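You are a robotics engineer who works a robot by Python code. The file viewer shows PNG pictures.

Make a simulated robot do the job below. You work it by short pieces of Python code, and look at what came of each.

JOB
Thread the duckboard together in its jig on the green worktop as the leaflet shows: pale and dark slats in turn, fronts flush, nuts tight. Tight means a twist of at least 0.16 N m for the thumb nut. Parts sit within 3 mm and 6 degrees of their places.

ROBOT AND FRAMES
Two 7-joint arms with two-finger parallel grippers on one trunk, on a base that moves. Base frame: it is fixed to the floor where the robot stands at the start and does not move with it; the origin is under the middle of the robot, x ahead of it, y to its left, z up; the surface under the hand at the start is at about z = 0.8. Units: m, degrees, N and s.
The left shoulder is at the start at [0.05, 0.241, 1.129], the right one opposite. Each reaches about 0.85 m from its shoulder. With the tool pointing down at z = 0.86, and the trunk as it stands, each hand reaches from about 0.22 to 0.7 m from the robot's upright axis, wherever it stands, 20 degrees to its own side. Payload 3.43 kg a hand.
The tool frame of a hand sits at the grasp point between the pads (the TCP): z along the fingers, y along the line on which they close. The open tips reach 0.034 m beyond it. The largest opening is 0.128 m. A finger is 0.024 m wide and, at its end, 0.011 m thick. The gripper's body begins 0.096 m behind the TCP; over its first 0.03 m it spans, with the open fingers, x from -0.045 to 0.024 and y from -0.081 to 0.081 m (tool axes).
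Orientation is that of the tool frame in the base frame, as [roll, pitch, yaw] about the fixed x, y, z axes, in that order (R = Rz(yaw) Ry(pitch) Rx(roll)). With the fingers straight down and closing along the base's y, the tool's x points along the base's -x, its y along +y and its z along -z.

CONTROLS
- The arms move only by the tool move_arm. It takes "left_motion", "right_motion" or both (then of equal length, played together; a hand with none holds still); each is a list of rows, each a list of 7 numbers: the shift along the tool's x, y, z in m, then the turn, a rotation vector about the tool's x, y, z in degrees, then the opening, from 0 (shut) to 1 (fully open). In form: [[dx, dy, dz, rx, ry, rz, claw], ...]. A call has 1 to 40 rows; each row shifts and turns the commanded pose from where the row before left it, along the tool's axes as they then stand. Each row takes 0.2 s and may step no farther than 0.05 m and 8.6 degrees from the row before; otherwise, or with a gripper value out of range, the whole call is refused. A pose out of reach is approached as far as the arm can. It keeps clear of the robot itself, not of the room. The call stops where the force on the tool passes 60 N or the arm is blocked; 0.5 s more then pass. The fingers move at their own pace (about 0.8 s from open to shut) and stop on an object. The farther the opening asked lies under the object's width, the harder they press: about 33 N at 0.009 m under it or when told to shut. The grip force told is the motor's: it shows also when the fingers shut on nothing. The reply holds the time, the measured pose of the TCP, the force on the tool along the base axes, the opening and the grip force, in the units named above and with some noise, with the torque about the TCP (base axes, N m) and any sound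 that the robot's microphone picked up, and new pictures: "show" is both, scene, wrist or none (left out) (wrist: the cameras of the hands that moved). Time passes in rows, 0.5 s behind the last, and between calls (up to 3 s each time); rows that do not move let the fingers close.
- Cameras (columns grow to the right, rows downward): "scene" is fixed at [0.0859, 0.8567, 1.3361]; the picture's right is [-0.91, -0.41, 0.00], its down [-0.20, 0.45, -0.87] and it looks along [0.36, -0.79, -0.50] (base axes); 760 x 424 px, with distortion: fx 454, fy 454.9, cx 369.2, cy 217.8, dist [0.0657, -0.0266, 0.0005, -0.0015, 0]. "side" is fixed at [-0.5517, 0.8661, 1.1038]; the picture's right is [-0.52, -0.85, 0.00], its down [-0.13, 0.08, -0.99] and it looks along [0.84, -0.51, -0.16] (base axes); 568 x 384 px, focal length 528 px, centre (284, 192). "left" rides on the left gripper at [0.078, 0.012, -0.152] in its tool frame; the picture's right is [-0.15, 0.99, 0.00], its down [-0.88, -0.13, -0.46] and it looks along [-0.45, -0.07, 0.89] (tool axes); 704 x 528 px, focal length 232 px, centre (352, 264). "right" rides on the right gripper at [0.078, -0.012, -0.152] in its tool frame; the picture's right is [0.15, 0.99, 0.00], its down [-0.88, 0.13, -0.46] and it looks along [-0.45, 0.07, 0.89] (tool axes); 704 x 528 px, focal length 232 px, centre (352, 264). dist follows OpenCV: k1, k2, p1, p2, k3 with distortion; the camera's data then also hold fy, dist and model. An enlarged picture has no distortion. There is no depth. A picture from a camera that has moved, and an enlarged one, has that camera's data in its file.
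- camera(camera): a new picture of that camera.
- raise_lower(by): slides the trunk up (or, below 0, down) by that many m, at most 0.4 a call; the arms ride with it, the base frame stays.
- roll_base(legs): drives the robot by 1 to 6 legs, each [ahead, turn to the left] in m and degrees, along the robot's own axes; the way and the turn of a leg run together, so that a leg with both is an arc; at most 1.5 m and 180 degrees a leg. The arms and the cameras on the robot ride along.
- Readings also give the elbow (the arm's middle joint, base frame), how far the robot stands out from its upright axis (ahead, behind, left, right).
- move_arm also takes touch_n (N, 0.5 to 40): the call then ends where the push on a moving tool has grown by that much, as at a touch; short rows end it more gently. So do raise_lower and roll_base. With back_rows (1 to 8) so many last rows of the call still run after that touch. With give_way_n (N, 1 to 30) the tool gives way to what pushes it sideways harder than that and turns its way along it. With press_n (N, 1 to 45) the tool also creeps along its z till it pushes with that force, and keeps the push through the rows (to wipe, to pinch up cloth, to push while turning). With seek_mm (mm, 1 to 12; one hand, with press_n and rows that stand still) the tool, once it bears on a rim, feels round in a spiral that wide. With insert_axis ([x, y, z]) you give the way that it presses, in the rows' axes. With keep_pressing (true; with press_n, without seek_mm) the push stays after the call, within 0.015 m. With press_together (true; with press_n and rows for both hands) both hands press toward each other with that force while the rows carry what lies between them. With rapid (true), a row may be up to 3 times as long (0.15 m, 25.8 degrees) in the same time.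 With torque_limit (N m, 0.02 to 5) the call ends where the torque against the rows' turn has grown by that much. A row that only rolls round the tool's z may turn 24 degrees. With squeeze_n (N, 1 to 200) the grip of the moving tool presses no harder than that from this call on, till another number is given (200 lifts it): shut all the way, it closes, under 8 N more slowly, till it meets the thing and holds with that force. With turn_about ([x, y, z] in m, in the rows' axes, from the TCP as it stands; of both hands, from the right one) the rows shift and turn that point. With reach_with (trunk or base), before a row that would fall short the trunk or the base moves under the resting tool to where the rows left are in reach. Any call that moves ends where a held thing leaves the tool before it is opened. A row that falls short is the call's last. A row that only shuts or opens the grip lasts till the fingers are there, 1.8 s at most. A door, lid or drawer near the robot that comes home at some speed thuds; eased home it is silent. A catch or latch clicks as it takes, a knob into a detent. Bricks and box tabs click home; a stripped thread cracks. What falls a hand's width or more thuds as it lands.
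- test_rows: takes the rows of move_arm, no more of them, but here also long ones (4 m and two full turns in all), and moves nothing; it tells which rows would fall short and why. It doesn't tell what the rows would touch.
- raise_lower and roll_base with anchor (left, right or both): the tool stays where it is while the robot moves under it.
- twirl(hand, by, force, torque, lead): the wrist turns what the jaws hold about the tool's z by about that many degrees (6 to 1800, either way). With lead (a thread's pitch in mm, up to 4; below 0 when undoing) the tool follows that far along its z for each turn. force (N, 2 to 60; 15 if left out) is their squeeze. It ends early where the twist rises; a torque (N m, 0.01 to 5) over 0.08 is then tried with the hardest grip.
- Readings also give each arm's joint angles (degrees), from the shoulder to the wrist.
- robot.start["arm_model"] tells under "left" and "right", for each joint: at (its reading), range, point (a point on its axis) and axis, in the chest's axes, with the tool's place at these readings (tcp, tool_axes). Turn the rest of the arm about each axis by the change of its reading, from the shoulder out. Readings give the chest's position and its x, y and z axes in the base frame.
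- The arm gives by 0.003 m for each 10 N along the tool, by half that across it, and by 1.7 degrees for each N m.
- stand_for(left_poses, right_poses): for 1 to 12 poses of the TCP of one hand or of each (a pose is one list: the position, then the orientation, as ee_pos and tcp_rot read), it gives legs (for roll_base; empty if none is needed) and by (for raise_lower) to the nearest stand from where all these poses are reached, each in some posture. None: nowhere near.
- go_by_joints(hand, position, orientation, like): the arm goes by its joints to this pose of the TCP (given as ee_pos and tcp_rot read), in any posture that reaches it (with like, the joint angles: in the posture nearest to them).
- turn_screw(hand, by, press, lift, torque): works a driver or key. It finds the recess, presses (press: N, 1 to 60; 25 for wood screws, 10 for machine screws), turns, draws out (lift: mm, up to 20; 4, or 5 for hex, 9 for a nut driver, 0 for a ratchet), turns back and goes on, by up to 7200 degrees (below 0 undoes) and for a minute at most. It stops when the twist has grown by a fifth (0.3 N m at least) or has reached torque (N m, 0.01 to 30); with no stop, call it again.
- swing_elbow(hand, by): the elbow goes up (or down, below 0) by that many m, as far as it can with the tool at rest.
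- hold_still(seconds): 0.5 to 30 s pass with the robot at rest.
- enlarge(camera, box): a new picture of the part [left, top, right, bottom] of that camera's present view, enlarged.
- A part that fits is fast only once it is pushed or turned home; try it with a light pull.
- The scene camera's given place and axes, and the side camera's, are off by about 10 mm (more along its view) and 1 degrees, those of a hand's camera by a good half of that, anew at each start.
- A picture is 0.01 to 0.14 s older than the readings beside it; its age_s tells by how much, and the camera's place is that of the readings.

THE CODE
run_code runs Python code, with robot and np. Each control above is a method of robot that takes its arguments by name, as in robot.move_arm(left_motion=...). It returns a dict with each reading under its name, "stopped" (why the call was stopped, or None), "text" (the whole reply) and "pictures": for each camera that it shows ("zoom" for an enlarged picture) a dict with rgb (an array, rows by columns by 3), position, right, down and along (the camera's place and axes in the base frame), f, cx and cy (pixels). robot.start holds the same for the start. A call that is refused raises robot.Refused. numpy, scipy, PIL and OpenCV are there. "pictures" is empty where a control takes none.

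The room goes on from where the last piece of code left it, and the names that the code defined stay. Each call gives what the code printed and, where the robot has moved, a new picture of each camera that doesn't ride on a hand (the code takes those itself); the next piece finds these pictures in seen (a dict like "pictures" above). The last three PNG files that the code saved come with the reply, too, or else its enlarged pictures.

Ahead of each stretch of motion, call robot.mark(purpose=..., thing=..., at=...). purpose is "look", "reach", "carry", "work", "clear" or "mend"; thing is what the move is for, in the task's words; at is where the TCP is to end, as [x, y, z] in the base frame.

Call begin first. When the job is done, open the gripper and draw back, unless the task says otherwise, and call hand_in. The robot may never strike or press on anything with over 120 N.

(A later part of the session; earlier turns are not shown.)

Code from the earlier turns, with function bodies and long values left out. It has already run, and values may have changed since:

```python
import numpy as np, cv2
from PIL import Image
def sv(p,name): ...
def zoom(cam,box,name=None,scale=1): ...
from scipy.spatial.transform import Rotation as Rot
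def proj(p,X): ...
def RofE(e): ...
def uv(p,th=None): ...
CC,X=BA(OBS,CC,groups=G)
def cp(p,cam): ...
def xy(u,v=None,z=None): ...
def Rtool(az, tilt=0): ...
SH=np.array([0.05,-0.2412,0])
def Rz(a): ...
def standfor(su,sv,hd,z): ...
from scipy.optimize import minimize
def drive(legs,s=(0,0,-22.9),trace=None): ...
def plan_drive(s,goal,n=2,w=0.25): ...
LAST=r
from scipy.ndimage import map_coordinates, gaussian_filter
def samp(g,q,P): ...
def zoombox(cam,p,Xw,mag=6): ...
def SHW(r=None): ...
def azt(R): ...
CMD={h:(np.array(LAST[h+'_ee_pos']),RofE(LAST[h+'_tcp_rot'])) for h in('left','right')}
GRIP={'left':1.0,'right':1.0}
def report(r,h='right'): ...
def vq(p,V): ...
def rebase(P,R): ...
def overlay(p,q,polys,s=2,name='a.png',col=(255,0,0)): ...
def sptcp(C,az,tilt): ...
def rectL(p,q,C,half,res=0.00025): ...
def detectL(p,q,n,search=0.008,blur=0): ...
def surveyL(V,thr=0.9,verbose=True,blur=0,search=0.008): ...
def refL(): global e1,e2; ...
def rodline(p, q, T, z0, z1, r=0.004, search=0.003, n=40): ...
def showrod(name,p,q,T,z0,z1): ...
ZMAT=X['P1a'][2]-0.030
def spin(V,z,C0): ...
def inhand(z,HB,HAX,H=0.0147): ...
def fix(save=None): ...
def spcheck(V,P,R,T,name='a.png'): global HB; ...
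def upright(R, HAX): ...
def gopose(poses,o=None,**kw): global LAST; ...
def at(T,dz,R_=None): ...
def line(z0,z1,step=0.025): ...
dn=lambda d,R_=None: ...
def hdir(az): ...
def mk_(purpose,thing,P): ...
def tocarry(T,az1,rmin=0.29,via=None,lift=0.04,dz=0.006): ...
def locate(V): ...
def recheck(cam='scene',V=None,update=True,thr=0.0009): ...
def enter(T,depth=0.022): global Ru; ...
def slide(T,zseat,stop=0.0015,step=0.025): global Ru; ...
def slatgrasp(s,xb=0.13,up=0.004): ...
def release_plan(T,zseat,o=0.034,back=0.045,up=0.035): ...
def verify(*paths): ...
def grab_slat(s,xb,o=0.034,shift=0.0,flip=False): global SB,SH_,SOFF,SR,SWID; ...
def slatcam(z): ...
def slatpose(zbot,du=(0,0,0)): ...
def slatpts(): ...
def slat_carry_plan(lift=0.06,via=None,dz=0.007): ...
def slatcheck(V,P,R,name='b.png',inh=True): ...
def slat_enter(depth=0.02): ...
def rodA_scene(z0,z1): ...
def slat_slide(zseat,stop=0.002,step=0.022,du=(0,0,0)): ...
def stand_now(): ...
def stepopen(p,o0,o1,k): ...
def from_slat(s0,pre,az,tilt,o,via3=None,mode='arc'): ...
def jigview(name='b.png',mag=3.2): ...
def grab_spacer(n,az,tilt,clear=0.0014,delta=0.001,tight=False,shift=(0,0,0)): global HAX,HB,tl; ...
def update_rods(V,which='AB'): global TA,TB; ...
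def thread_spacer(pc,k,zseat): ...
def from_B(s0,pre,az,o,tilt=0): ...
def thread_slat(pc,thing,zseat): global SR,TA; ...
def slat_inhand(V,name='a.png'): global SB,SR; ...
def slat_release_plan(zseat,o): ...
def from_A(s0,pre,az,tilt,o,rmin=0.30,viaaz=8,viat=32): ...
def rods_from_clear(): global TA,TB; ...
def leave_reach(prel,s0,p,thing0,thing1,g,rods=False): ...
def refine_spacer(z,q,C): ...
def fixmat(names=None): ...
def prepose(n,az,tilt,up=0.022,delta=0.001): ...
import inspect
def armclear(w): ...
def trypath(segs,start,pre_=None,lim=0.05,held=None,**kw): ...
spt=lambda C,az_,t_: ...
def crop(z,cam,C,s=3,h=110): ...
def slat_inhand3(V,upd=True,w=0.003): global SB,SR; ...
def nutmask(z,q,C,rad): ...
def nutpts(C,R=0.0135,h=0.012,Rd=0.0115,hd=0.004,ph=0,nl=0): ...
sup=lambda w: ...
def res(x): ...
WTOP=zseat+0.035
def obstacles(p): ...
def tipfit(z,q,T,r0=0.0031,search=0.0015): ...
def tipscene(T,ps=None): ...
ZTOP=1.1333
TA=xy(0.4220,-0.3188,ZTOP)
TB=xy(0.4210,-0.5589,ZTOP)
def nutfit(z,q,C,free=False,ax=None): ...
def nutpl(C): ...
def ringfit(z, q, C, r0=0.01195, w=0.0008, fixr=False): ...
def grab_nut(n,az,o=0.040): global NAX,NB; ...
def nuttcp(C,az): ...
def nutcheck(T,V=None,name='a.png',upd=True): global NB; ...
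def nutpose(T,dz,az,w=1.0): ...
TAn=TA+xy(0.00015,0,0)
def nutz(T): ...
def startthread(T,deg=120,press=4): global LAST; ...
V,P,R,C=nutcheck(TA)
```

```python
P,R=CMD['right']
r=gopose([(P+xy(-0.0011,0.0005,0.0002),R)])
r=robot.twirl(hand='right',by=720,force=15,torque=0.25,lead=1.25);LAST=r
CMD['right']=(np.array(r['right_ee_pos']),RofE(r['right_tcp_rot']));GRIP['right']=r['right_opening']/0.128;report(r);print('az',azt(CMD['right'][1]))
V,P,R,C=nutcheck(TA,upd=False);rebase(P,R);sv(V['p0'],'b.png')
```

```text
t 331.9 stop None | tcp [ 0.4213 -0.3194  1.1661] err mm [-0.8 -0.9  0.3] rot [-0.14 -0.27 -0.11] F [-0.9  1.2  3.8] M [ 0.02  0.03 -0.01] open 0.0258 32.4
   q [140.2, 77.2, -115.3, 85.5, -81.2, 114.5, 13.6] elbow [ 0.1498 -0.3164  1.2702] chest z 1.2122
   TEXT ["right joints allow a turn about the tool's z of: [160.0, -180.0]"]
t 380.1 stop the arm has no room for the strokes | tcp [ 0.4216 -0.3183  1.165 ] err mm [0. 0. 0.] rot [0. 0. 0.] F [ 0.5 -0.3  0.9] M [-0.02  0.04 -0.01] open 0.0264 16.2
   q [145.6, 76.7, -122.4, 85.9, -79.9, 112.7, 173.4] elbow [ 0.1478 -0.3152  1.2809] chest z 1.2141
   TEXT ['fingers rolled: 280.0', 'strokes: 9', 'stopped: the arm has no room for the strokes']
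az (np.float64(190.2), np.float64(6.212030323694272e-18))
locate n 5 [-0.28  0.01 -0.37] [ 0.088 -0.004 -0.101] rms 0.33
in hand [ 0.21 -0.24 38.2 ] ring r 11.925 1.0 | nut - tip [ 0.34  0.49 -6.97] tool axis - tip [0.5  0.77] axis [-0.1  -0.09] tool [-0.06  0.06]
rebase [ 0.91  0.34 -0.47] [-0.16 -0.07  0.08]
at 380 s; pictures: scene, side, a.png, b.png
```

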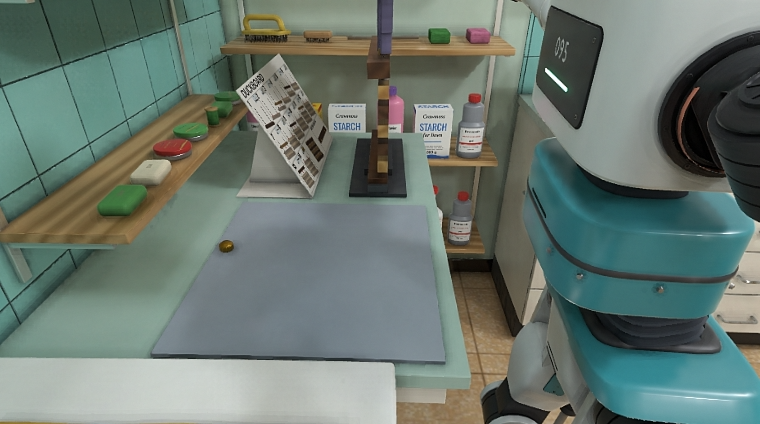

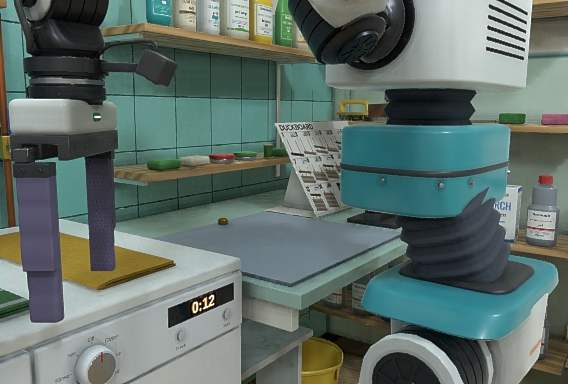

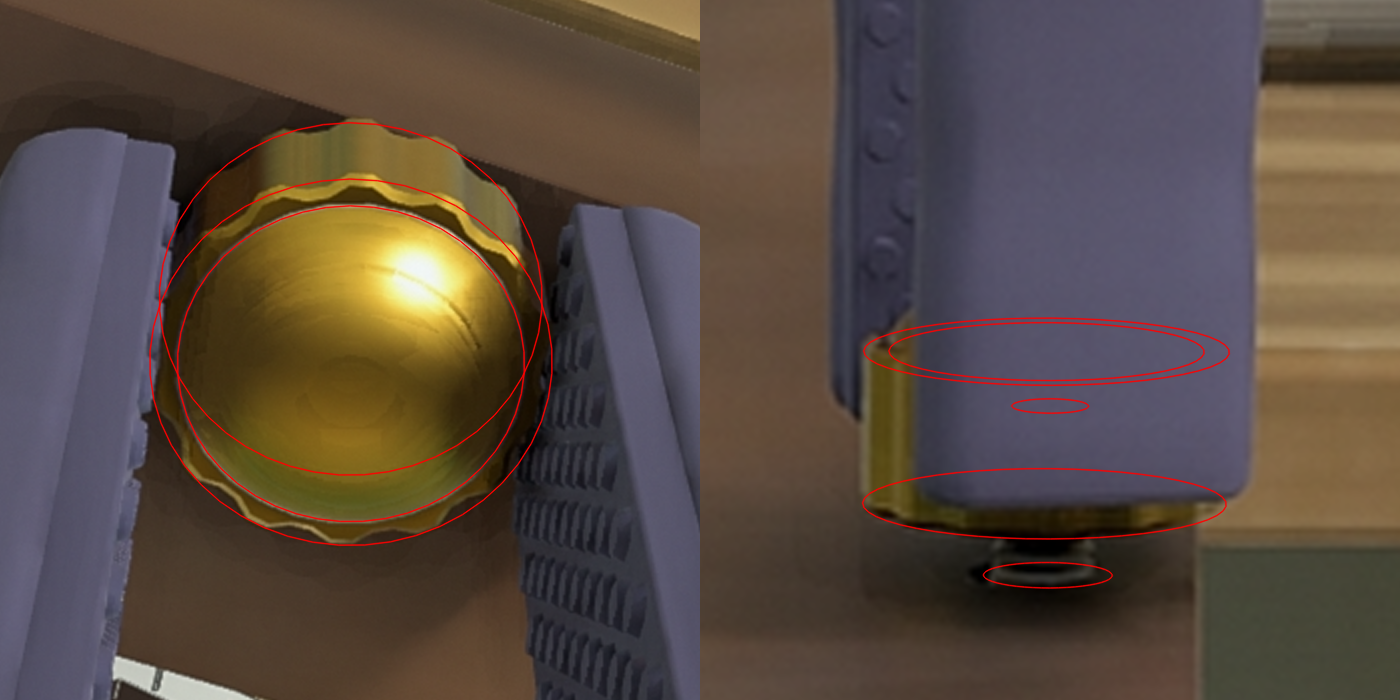

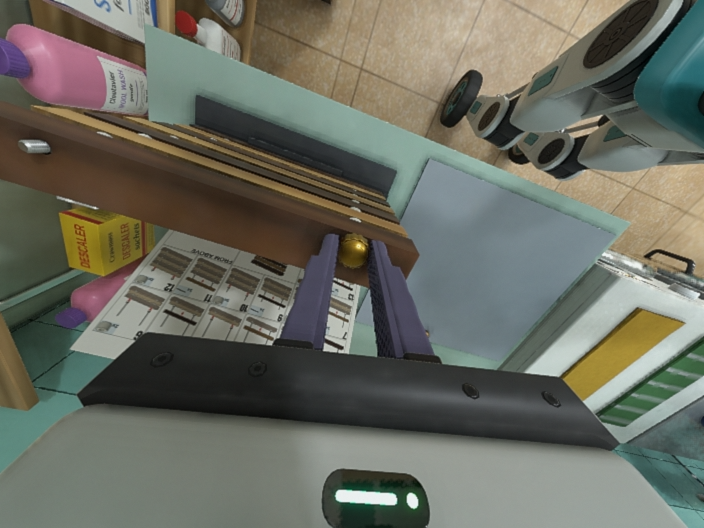

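```python
def stroke(back,fwd,step=24,grip=0.0225,tq=0.1,op=0.0355,**kw):
    global LAST
    go_,gc=op/0.128,grip/0.128;rows=[]
    if back:
        nb=int(np.ceil(back/24));rows+=[[0,0,0,0,0,0,go_]]+[[0,0,0,0,0,-back/nb,go_]]*nb
    rows+=[[0,0,0,0,0,0,gc]]
    nf=int(np.ceil(fwd/step));adv=0.00125*fwd/360
    rows+=[[0,0,adv/nf,0,0,fwd/nf,gc]]*nf
    r=robot.move_arm(right_motion=rows,torque_limit=tq,**kw);LAST=r
    CMD['right']=(np.array(r['right_ee_pos']),RofE(r['right_tcp_rot']));GRIP['right']=gc;report(r);print('   az',round(azt(CMD['right'][1])[0],1));return r
rows=[[0,0,0,0,0,-24,0.27]]*12+[[0,0,0,0,0,24,0.27]]*11
print(robot.test_rows(right_motion=rows)['text'])
try: r=stroke(302,264)
except robot.Refused as e: print('refused',e)
V,P,R,C=nutcheck(TA,upd=False)
```

```text
every row is in reach
t 387.1 stop None | tcp [ 0.4213 -0.3176  1.163 ] err mm [0. 0. 0.] rot [0. 0. 0.] F [-1.1 -3.1  0. ] M [-0.02  0.07 -0.01] open 0.0256 10.6
   q [143.4, 77.0, -119.9, 86.0, -80.5, 113.3, 135.8] elbow [ 0.146  -0.3166  1.279 ] chest z 1.2143
   TEXT ["right joints allow a turn about the tool's z of: [30.0, -300.0]"]
   az -131.9
locate n 13 [ 1.08 -0.13 -0.25] [-0.056 -0.059 -0.002] rms 0.44
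in hand [-0.31 -0.23 38.2 ] ring r 11.938 1.0 | nut - tip [ 0.17  0.71 -7.97] tool axis - tip [-0.21  0.63] axis [0.07 0.06] tool [0.01 0.2 ]
at 387 s; pictures: scene, side, a.png
```

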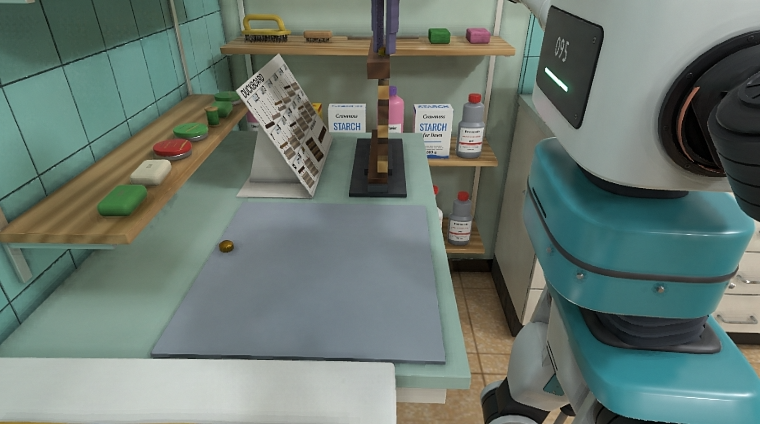

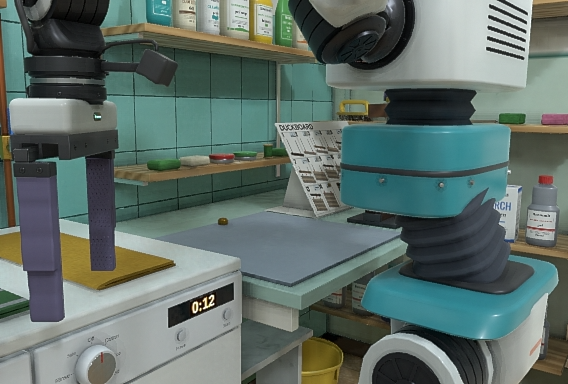

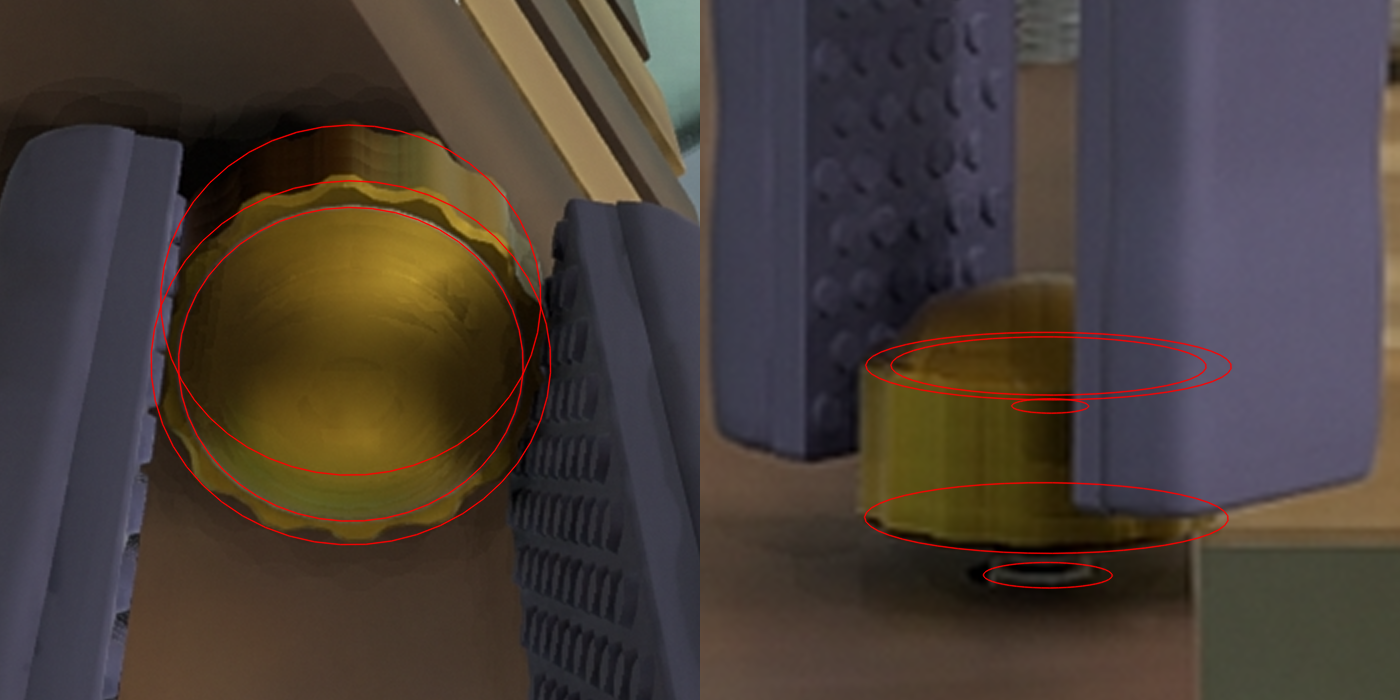

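```python
def stroke(back,fwd,step=24,grip=0.0225,tq=0.1,op=0.0355,shift=(0,0,0),**kw):
    global LAST
    go_,gc=op/0.128,grip/0.128;rows=[];d=[float(a) for a in CMD['right'][1].T@np.array(shift,float)]
    if back:
        nb=int(np.ceil(back/24));rows+=[[0,0,0,0,0,0,go_]]+([d+[0,0,0,go_]] if any(d) else [])+[[0,0,0,0,0,-back/nb,go_]]*nb
    rows+=[[0,0,0,0,0,0,gc]]
    nf=int(np.ceil(fwd/step));adv=0.00125*fwd/360
    rows+=[[0,0,adv/nf,0,0,fwd/nf,gc]]*nf
    r=robot.move_arm(right_motion=rows,torque_limit=tq,**kw);LAST=r
    CMD['right']=(np.array(r['right_ee_pos']),RofE(r['right_tcp_rot']));GRIP['right']=gc;report(r);print('   az',round(azt(CMD['right'][1])[0],1));return r
for k in range(3):
    r=stroke(264,264,shift=xy(0,-0.0004,0) if k==0 else (0,0,0))
    if r['stopped']: break
V,P,R,C=nutcheck(TA,upd=False)
```

```text
t 393.5 stop None | tcp [ 0.421  -0.3185  1.1628] err mm [0. 0. 0.] rot [0. 0. 0.] F [-1.4 -0.6  0.4] M [-0.04  0.04  0.01] open 0.0251 9.0
   q [144.0, 77.1, -120.8, 86.0, -80.3, 112.8, 135.5] elbow [ 0.1468 -0.317   1.2796] chest z 1.2159
   TEXT ["right joints allow a turn about the tool's z of: [30.0, -300.0]"]
   az -131.9
t 399.6 stop None | tcp [ 0.4224 -0.3194  1.1605] err mm [0. 0. 0.] rot [0. 0. 0.] F [-1.9  3.1  0.1] M [-0.01  0.04  0.02] open 0.0264 12.5
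   q [142.1, 77.4, -118.7, 86.0, -80.7, 113.1, 135.4] elbow [ 0.1484 -0.3182  1.2752] chest z 1.2161
   TEXT ["right joints allow a turn about the tool's z of: [30.0, -300.0]"]
   az -131.8
t 406.0 stop stopped in row 24 (right hand): the torque grew by the amount asked; the commanded pose is now the measured one | tcp [ 0.4218 -0.3195  1.16  ] err mm [0. 0. 0.] rot [0. 0. 0.] F [-0.9  0.   1. ] M [-0.02  0.03 -0.09] open 0.0265 13.8
   q [140.2, 77.9, -116.1, 86.3, -81.3, 113.6, 119.6] elbow [ 0.1459 -0.3177  1.2724] chest z 1.2157
   TEXT ["right joints allow a turn about the tool's z of: [50.0, -290.0]", 'stopped in row 24 (right hand): the torque grew by the amount asked; the commanded pose is now the measured one']
   az -115.7
locate n 15 [-0.09  0.16  0.39] [ 0.043 -0.017  0.002] rms 0.47
in hand [-0.66 -0.2  38.2 ] ring r 11.967 0.9666666666666667 | nut - tip [  0.13   0.83 -10.87] tool axis - tip [-0.34  0.32] axis [-0.08 -0.21] tool [-0.17 -0.09]
at 406 s; pictures: scene, side, a.png
```

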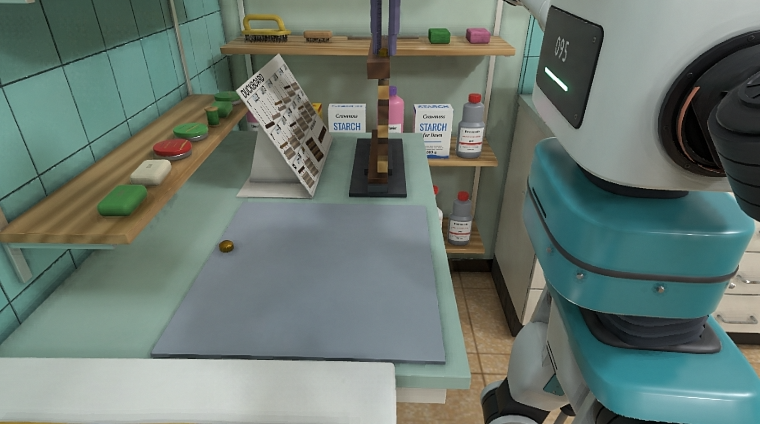

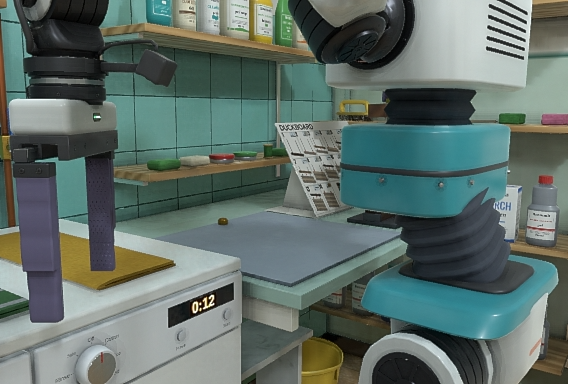

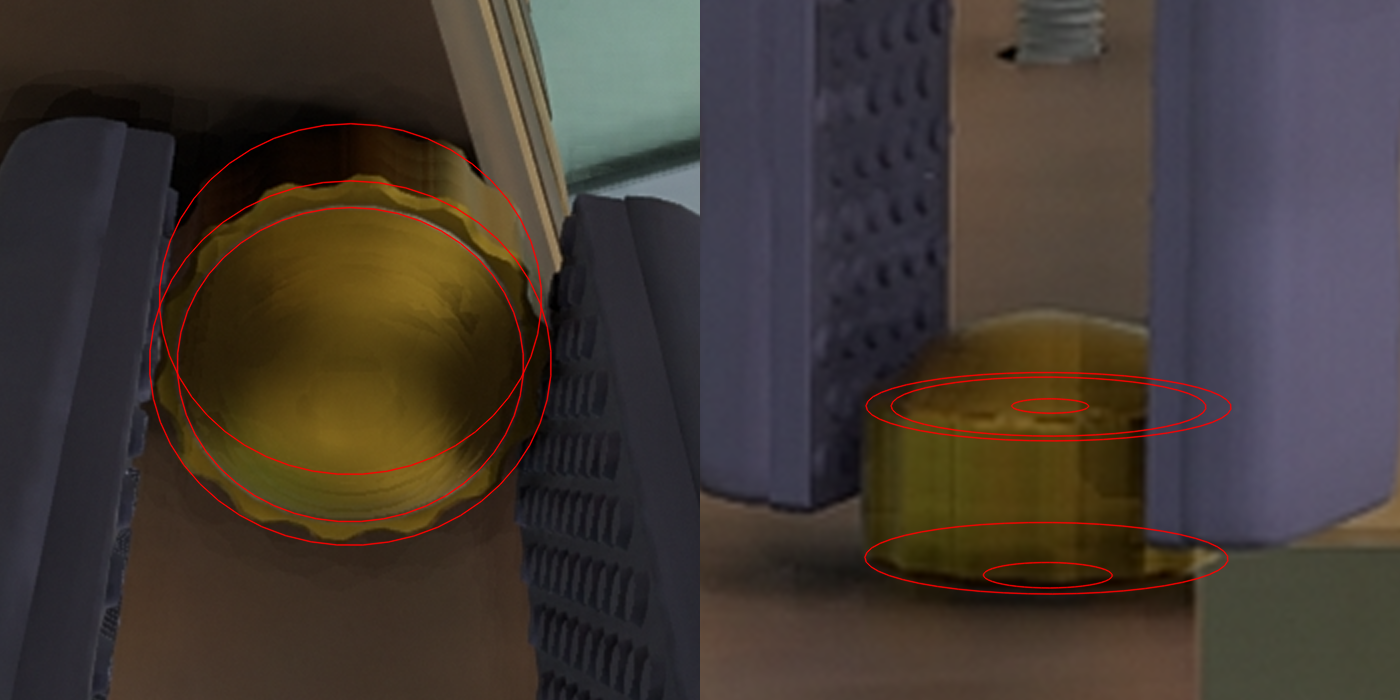

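```python
ps=robot.camera(camera='scene')['pictures']['scene'];acc=[]
for k in range(4):
    zs=zoombox('scene',ps,TA-[0,0,0.02]);acc.append(np.asarray(zs['rgb']).astype(np.float32))
qs=cp(zs,'scene');im=np.mean(acc,0);im=255*(im/255)**0.6;zz=dict(zs);zz['rgb']=im
u,v=(proj(qs,TA-[0,0,0.02])*5).astype(int)
a=overlay(zz,qs,[],5,None)[max(v-600,0):v+700,u-550:u+350]
Image.fromarray(a).save('a.png')
pr=robot.camera(camera='right')['pictures']['right'];sv(pr,'b.png')
z=zoombox('right',pr,TA-[0,0,0.01]);im=255*(np.asarray(z['rgb']).astype(np.float32)/255)**0.55;Image.fromarray(cv2.resize(im.astype(np.uint8),None,fx=2,fy=2,interpolation=cv2.INTER_CUBIC)).save('c.png')
```

```text
at 406 s; pictures: a.png, b.png, c.png
```

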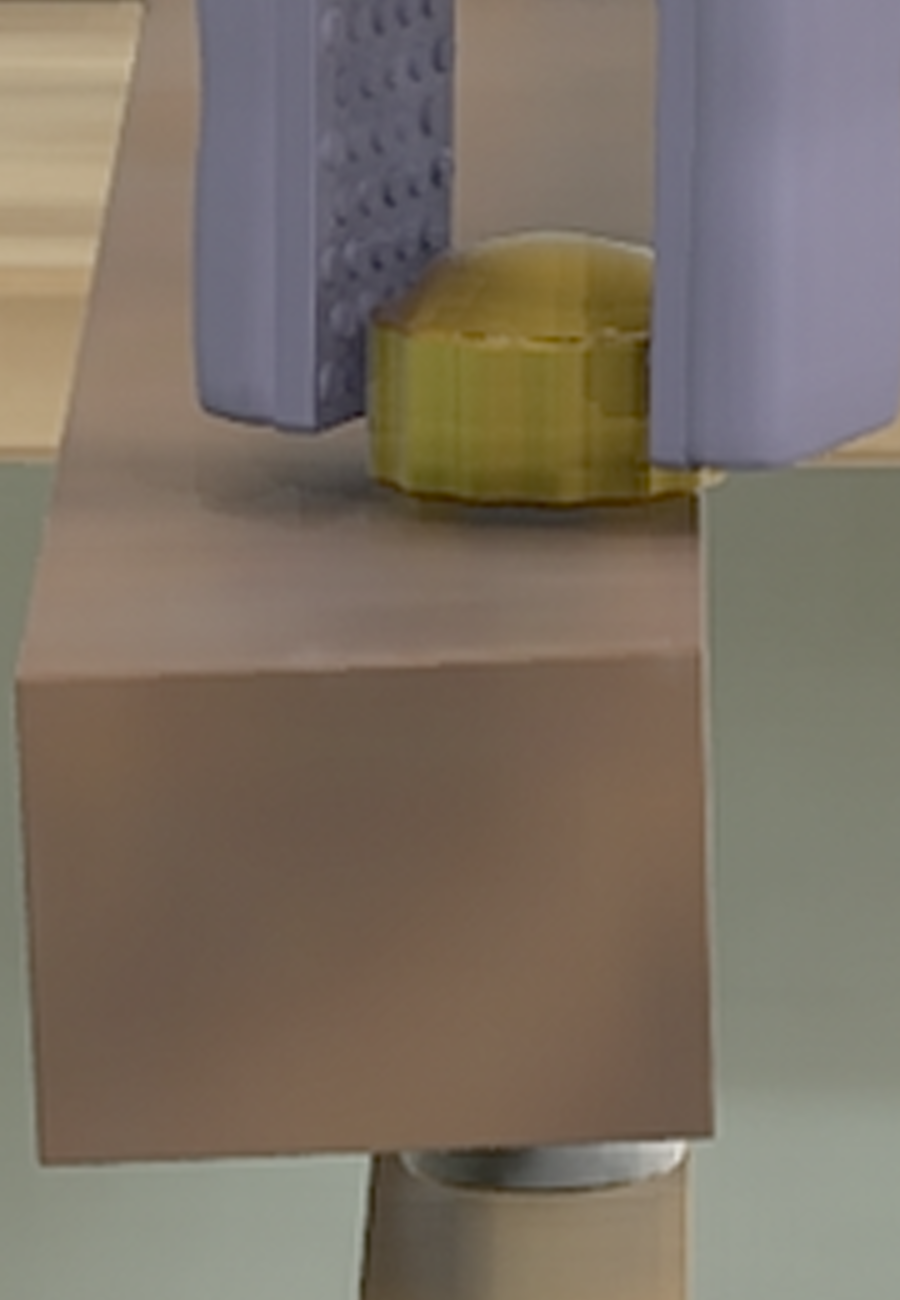

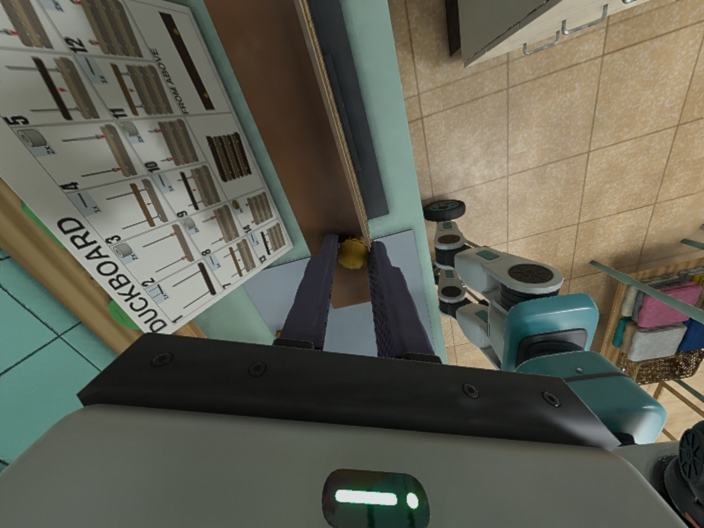

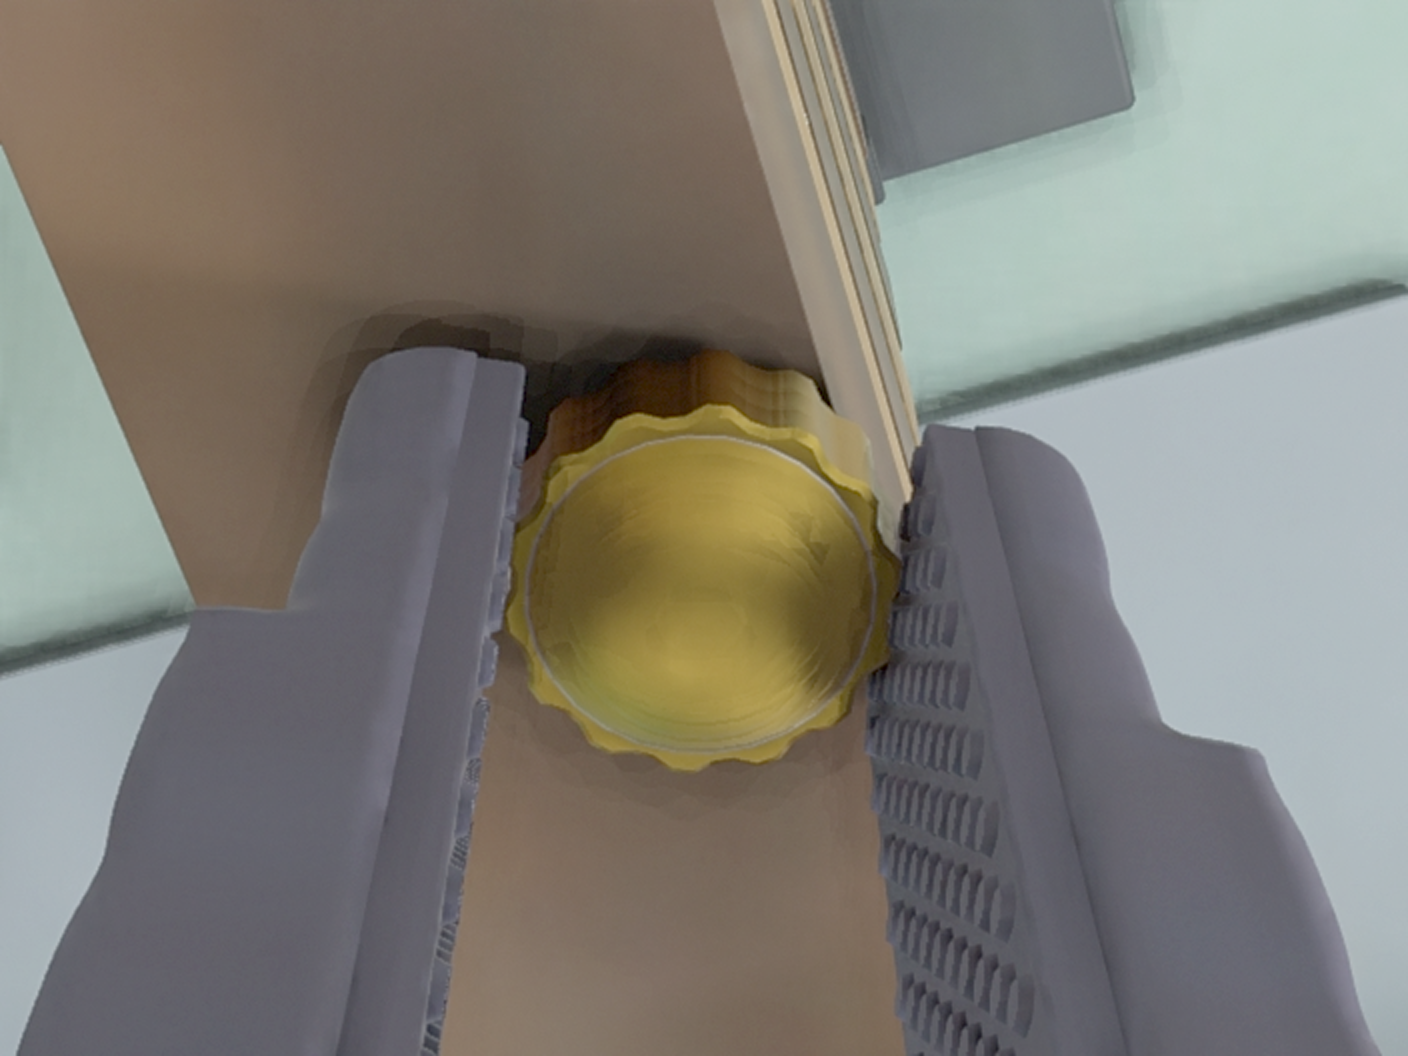

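```python
x0,y0=u-550,max(v-600,0)
def bp(px,py,vplane):
    uu,vv=(px+x0+0.5)/5,(py+y0+0.5)/5;d=qs['along']+qs['right']*(uu-qs['cx'])/qs['f']+qs['down']*(vv-qs['cy'])/qs['f'];o=uv(qs['position']);d=uv(d);return o+d*(vplane-o[1])/d[1]
vA=uv(TA)[1]
for nme,px,py,vp in(('W back top',18,680,vA+0.06),('W front top',703,650,vA+0.06),('W front bot',714,1137,vA+0.06),('W back bot',40,1165,vA+0.06),('nut near bottom',548,506,vA+0.0137),('nut right bottom',722,482,vA),('dome top',548,232,vA-0.002),('nut near rim',548,341,vA+0.013),('spacer near bottom',545,1191,vA+0.011)):
    print(nme,np.round(bp(px,py,vp),4))
z=zoombox('scene',ps,TA-[0,0,0.07]);sv(z,'a.png')
```

```text
W back top [ 0.4605 -0.2588  1.1194]
W front top [ 0.4109 -0.2588  1.1217]
W front bot [ 0.4094 -0.2588  1.0871]
W back bot [ 0.4591 -0.2588  1.0848]
nut near bottom [ 0.4222 -0.3051  1.1228]
nut right bottom [ 0.409  -0.3188  1.122 ]
dome top [ 0.4225 -0.3208  1.1397]
nut near rim [ 0.4224 -0.3058  1.1346]
spacer near bottom [ 0.4217 -0.3078  1.0714]
at 406 s; pictures: a.png
```

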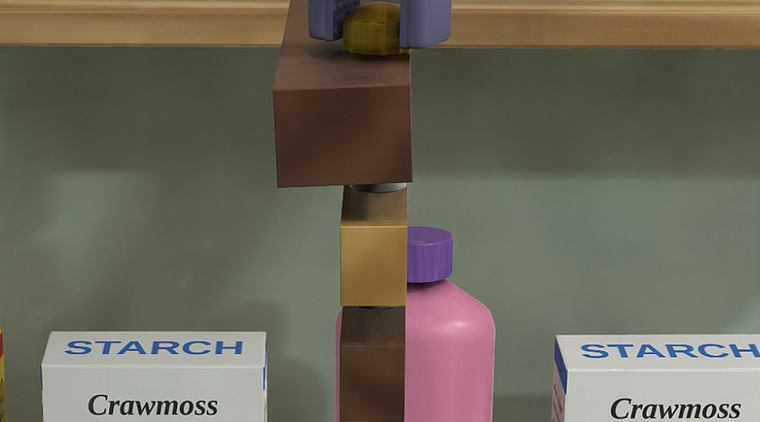

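```python
def tighten(deg,step=2.0,tq=0.3,still=3,shut=False):
    global LAST
    n=int(np.ceil(abs(deg)/step));rows=([[0,0,0,0,0,0,0]] if shut else [])+[[0,0,0.00125*deg/360/n,0,0,deg/n,0]]*n+[[0,0,0,0,0,0,0]]*still
    r=robot.move_arm(right_motion=rows,torque_limit=tq);LAST=r
    CMD['right']=(np.array(r['right_ee_pos']),RofE(r['right_tcp_rot']));GRIP['right']=0;report(r);print('   az',round(azt(CMD['right'][1])[0],1),'Mz',r['right_ft_torque'][2]);return r
r=tighten(10,tq=0.33,shut=True);print(r['text'])
```

```text
t 409.7 stop None | tcp [ 0.4218 -0.3196  1.16  ] err mm [0. 0. 0.] rot [0. 0. 0.] F [-0.1  1.6  0.6] M [-0.02 -0.04  0.29] open 0.0259 31.6
   q [139.7, 78.0, -115.5, 86.2, -81.4, 113.7, 128.7] elbow [ 0.1452 -0.3194  1.2739] chest z 1.2157
   TEXT ["right joints allow a turn about the tool's z of: [40.0, -300.0]"]
   az -124.9 Mz 0.29
time: 409.7
left_ee_pos: [-0.0464, 0.7777, 0.9682]
left_tcp_rot: [179.7, -0.1, -121.1]
left_ft_force: [-0.3, -0.5, 0.6]
left_mean force: [0.19, 0.51, 0.2]
left_ft_torque: [0.0, -0.02, -0.02]
left_opening: 0.1278
left_gripper_force: 0.1
left_joint angles: [54.9, 135.1, -79.1, 130.2, 99.6, -63.6, 35.3]
left_elbow: [-0.2845, 0.6513, 1.3381]
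right_ee_pos: [0.5129, -0.1303, 1.16]
right_tcp_rot: [-179.9, 0.3, -102.0]
right_ft_force: [-0.7, 1.4, 0.6]
right_mean force: [-0.92, 2.39, 0.14]
right_ft_torque: [0.0, -0.04, 0.29]
right_opening: 0.0259
right_gripper_force: 31.6
right_joint angles: [139.7, 78.0, -115.5, 86.2, -81.4, 113.7, 128.7]
right_elbow: [0.258, -0.2377, 1.2739]
right joints allow a turn about the tool's z of: [40.0, -300.0]
trunk travel left (down, up): [-0.386, 0.015]
robot x, y, heading: [-0.0184, 0.238, 18.7]
stands out: [0.451, 0.28, 0.588, 0.618]
chest position: [-0.0189, 0.2407, 1.2157]
chest axes: [[0.9464, 0.3231, 0.0], [-0.3231, 0.9464, -0.0003], [-0.0001, 0.0003, 1.0]]
at 410 s; pictures: scene, side
```

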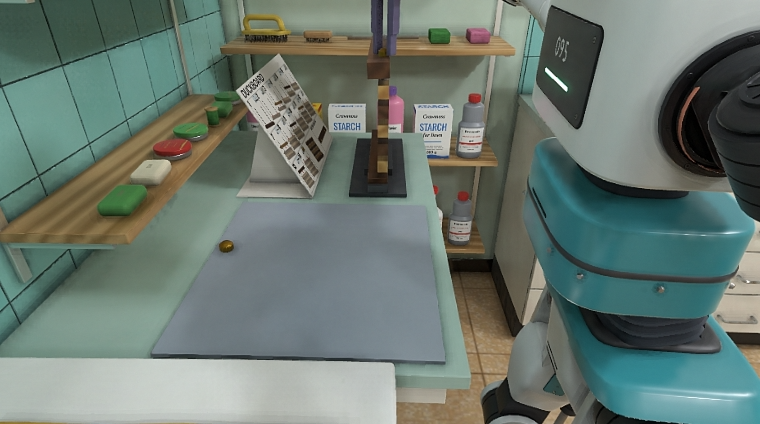

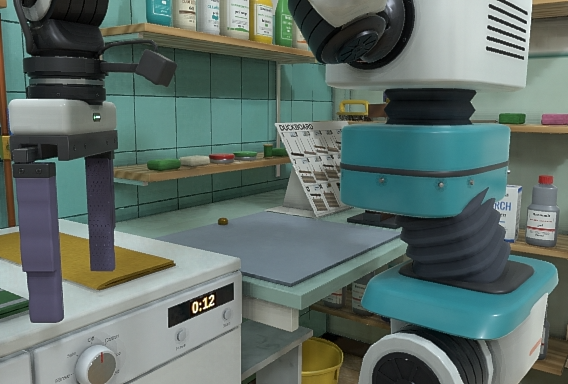

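```python
V,P,R,C=nutcheck(TA,upd=False);rebase(P,R)
pl_=robot.camera(camera='left')['pictures']['left'];pside=robot.camera(camera='side')['pictures']['side']
Image.fromarray(cv2.resize(np.asarray(pl_['rgb']).astype(np.uint8),None,fx=1.6,fy=1.6,interpolation=cv2.INTER_CUBIC)).save('b.png')
z=zoom('side',[200,190,568,384]);Image.fromarray(cv2.resize((255*(np.asarray(z['rgb'])/255)**0.7).astype(np.uint8),None,fx=2,fy=2,interpolation=cv2.INTER_CUBIC)).save('c.png')
print(stand_now(),uv(SHW()))
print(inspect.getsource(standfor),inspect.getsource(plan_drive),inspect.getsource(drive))
```

```text
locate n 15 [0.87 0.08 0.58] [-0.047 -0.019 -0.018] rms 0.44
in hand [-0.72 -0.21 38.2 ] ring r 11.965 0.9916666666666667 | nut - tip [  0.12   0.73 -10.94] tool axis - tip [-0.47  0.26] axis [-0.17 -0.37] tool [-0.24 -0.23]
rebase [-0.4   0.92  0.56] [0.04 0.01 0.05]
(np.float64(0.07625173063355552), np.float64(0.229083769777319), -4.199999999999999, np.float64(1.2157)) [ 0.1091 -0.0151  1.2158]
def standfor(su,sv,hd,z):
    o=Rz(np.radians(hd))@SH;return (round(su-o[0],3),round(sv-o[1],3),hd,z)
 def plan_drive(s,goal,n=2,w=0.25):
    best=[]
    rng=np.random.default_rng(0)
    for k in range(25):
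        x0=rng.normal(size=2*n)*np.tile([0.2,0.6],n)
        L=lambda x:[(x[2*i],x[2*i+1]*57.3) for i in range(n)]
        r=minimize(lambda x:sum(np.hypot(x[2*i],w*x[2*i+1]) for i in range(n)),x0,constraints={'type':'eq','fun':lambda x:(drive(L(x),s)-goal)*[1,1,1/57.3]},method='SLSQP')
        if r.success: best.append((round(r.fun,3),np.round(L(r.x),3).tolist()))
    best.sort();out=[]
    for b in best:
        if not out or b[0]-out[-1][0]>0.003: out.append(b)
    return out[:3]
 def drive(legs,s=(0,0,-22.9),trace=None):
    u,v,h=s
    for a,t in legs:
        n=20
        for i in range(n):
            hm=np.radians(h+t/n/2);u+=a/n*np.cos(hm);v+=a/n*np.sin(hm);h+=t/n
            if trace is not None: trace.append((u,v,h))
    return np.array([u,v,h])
at 410 s; pictures: a.png, b.png, c.png
```

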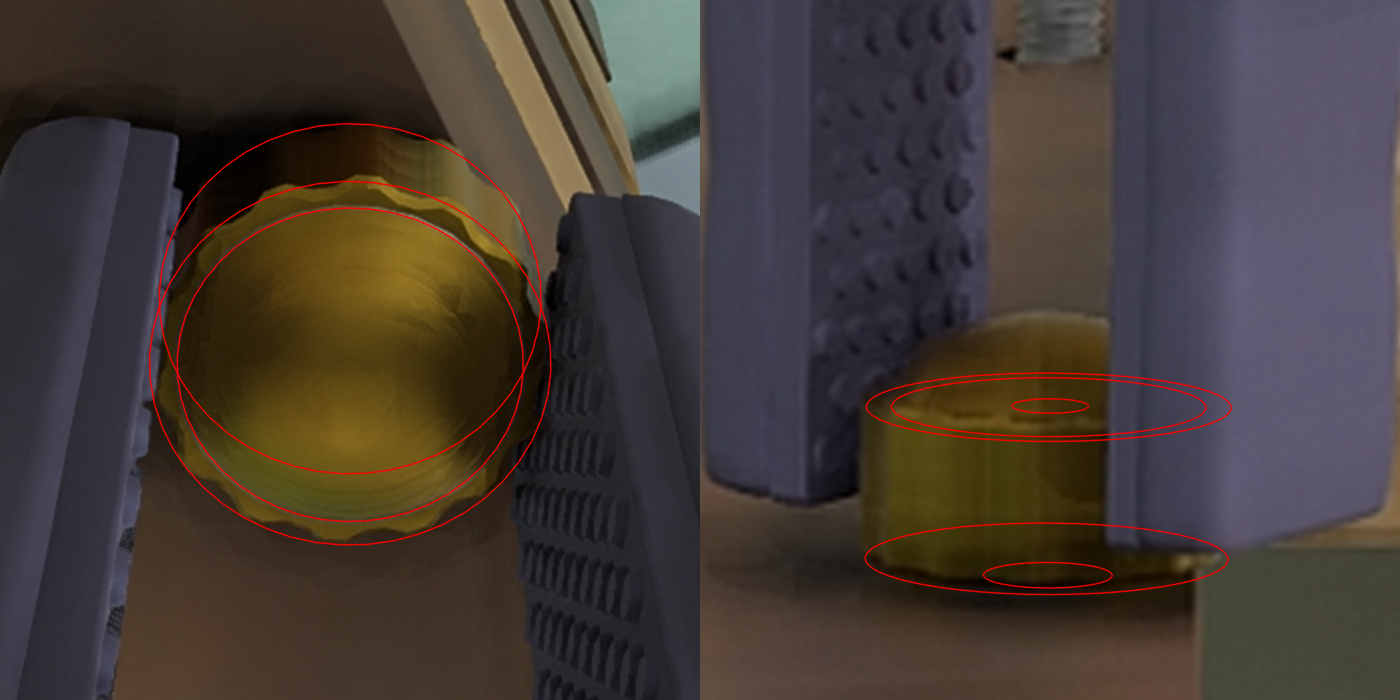

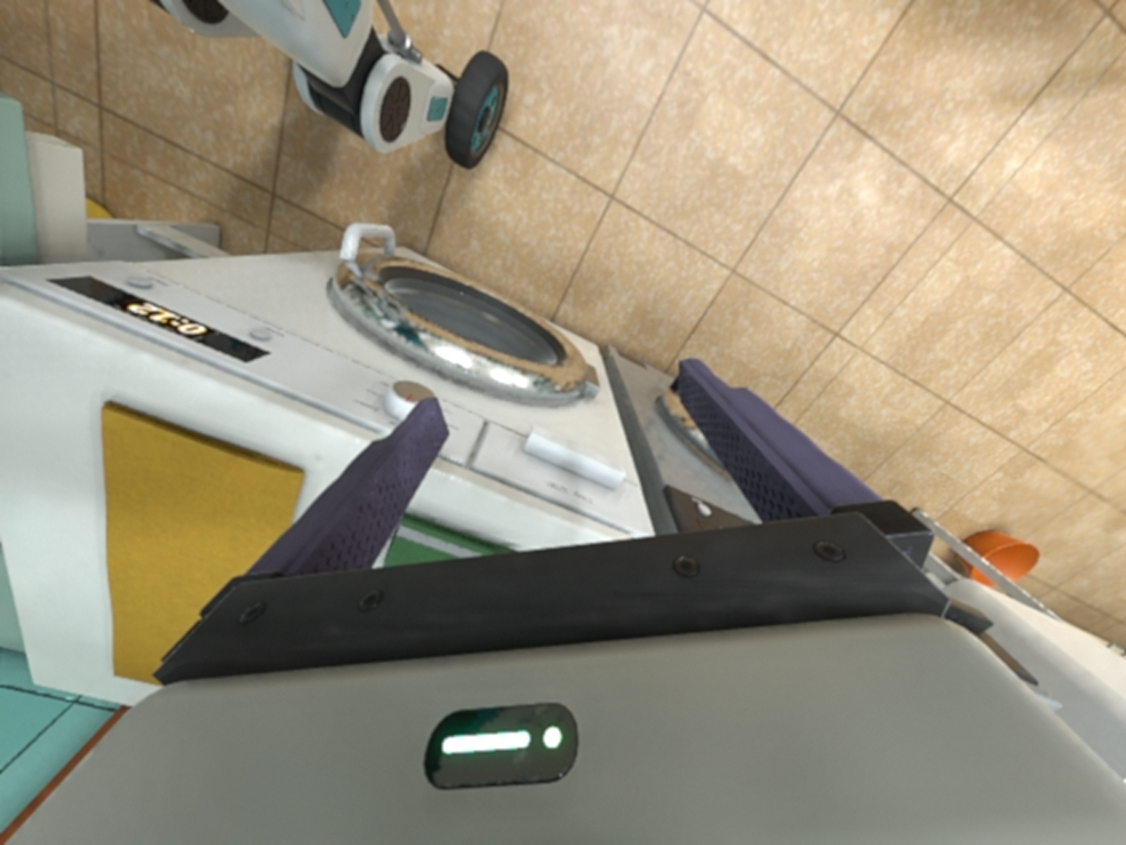

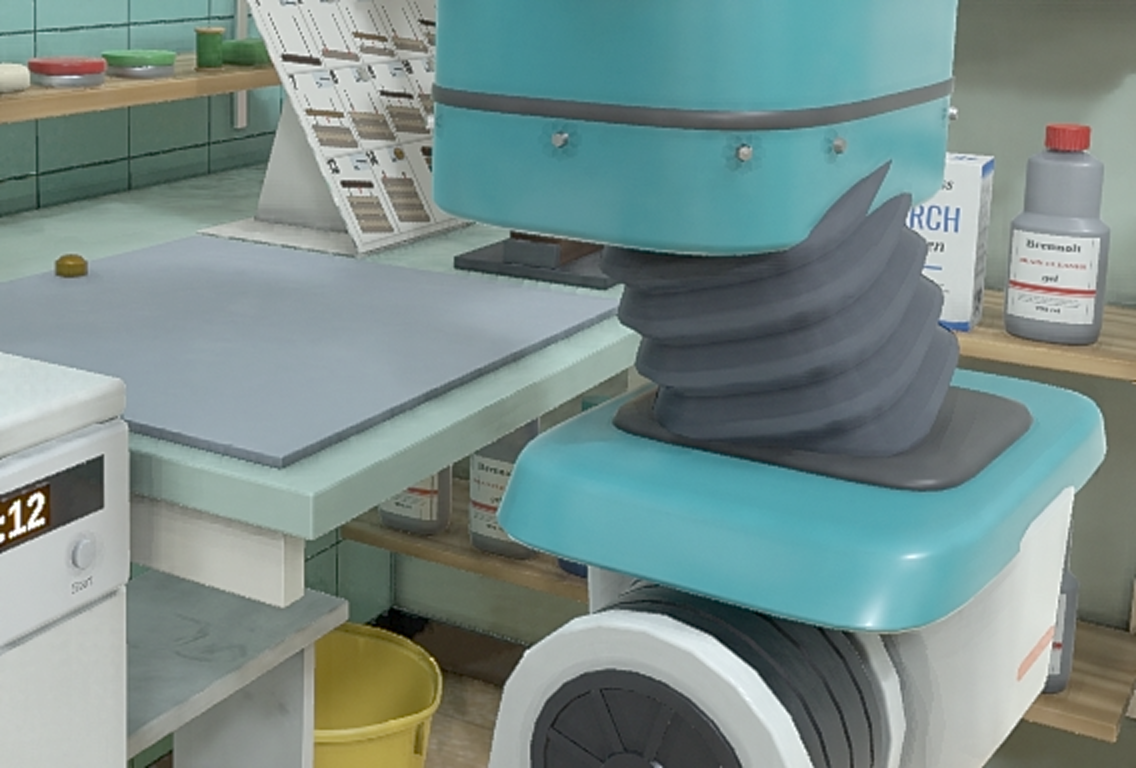

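```python
s_now=stand_now()[:3];print(SH)
N2uv=uv(X['N2'])[:2];Buv=uv(TB)[:2]
def body(tr,pts):
    tr=np.array(tr);h=np.radians(tr[:,2])[:,None];pts=np.array(pts)
    return tr[:,:1]+np.cos(h)*pts[:,0]-np.sin(h)*pts[:,1],tr[:,1:2]+np.sin(h)*pts[:,0]+np.cos(h)*pts[:,1]
def opt(n,w=0.25,dN=0.565,dB=0.54,seed=0):
    rng=np.random.default_rng(seed);out=[]
    L=lambda x:[(x[2*i],x[2*i+1]*57.3) for i in range(n)]
    def cons(x):
        tr=[];e=drive(L(x),s_now,tr);S=e[:2]+(Rz(np.radians(e[2]))@SH)[:2]
        U,_=body(tr[1::2],[(0.11,0.19),(0.11,-0.19)]);K,_=body(tr[1::2],[(0.19,0.19),(0.08,0.31)])
        return np.r_[dN-np.linalg.norm(S-N2uv),dB-np.linalg.norm(S-Buv),0.258-U.max(1),0.31-K.max(1)]
    for k in range(14):
        r=minimize(lambda x:sum(np.sqrt(x[2*i]**2+(w*x[2*i+1])**2+1e-6) for i in range(n)),rng.normal(size=2*n)*np.tile([0.15,0.5],n),constraints={'type':'ineq','fun':cons},method='SLSQP',options=dict(maxiter=150))
        if r.success and cons(r.x).min()>-1e-4: out.append((round(r.fun,3),np.round(L(r.x),3).tolist(),np.round(drive(L(r.x),s_now),3).tolist()))
    out.sort();res=[]
    for b in out:
        if not res or b[0]-res[-1][0]>0.003: res.append(b)
    return res[:3]
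for n in(2,3):
    for o in opt(n): print(n,o)
Pn=np.r_[X['N2'][:2],ZMAT+0.038];Pb=np.r_[TB[:2],1.18]
Eu=lambda R:[float(a) for a in Rot.from_matrix(R).as_euler('xyz',degrees=True)]
print(robot.stand_for(right_poses=[[*map(float,Pn),*Eu(Rtool(90,0))],[*map(float,Pb),*Eu(Rtool(50,0))]])['text'])
```

```text
[ 0.05   -0.2412  0.    ]
2 (np.float64(0.561), [[-0.054, 75.249], [-0.224, -10.23]], [-0.057, -0.003, 60.82])
2 (np.float64(1.216), [[-0.22, -119.44], [0.324, 129.299]], [0.13, 0.17, 5.658])
3 (np.float64(0.532), [[-0.047, 65.343], [-0.113, 10.862], [-0.102, -14.892]], [-0.052, 0.012, 57.112])
3 (np.float64(0.542), [[-0.147, -8.695], [0.088, -27.901], [0.133, 45.526]], [0.133, 0.171, 4.73])
3 (np.float64(0.671), [[-0.035, 50.209], [-0.163, -35.135], [0.221, -9.814]], [0.124, 0.164, 1.06])
legs: [[0.0, -90.0], [0.3, 0.0], [0.0, 150.0]]
by: 0.0
at 410 s; pictures: scene, side
```

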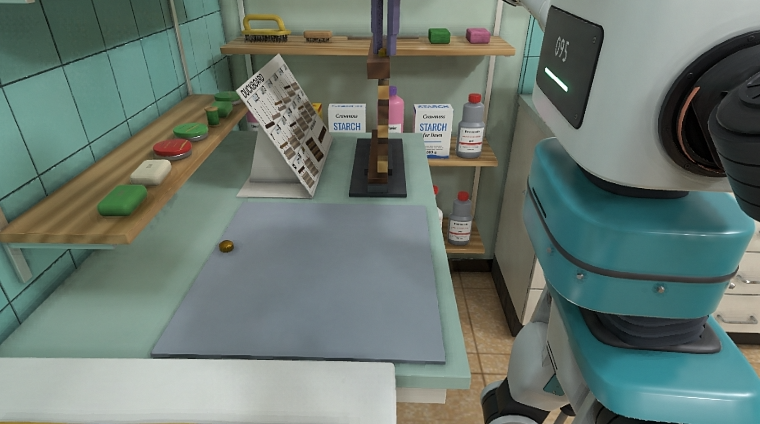

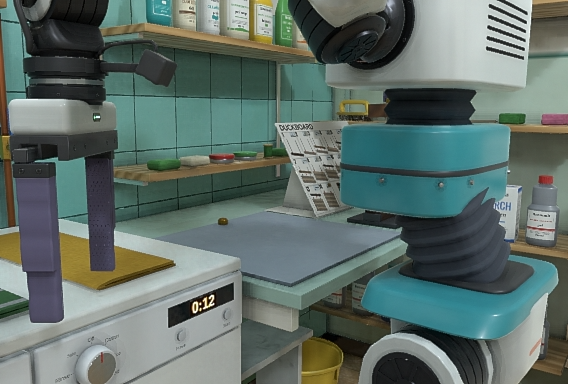

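```python
def rayp(q,px,py):
    d=uv(q['along']+q['right']*(px-q['cx'])/q['f']+q['down']*(py-q['cy'])/q['f']);return uv(q['position']),d
qs_=cp(z,'side')
for nme,px,py in(('hip block front',497/2,520/2),('thigh front',492/2,750/2),('upper block front',433/2,150/2),('apron corner',303/2,600/2),('lower shelf corner',347/2,603/2)):
    o,d=rayp(qs_,px,py);print(nme,[np.round(o+d*(vp-o[1])/d[1],3).tolist() for vp in(0.28,0.34,0.40,0.44)])
zs2=zoom('scene',[460,215,760,424]);q2=cp(zs2,'scene');sv(zs2,'a.png')
pr=robot.camera(camera='right')['pictures']['right'];z3=zoom('right',[400,180,660,400]);q3=cp(z3,'right');sv(z3,'b.png')
print(zs2['rgb'].shape,z3['rgb'].shape)
```

```text
hip block front [[0.194, 0.28, 0.798], [0.165, 0.34, 0.823], [0.135, 0.4, 0.848], [0.115, 0.44, 0.865]]
thigh front [[0.193, 0.28, 0.67], [0.163, 0.34, 0.705], [0.134, 0.4, 0.741], [0.114, 0.44, 0.765]]
upper block front [[0.238, 0.28, 0.989], [0.204, 0.34, 0.998], [0.171, 0.4, 1.008], [0.148, 0.44, 1.014]]
apron corner [[0.315, 0.28, 0.723], [0.275, 0.34, 0.754], [0.236, 0.4, 0.785], [0.209, 0.44, 0.806]]
lower shelf corner [[0.286, 0.28, 0.728], [0.248, 0.34, 0.759], [0.211, 0.4, 0.79], [0.186, 0.44, 0.811]]
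(422, 760, 3) (528, 704, 3)
at 410 s; pictures: a.png, b.png
```

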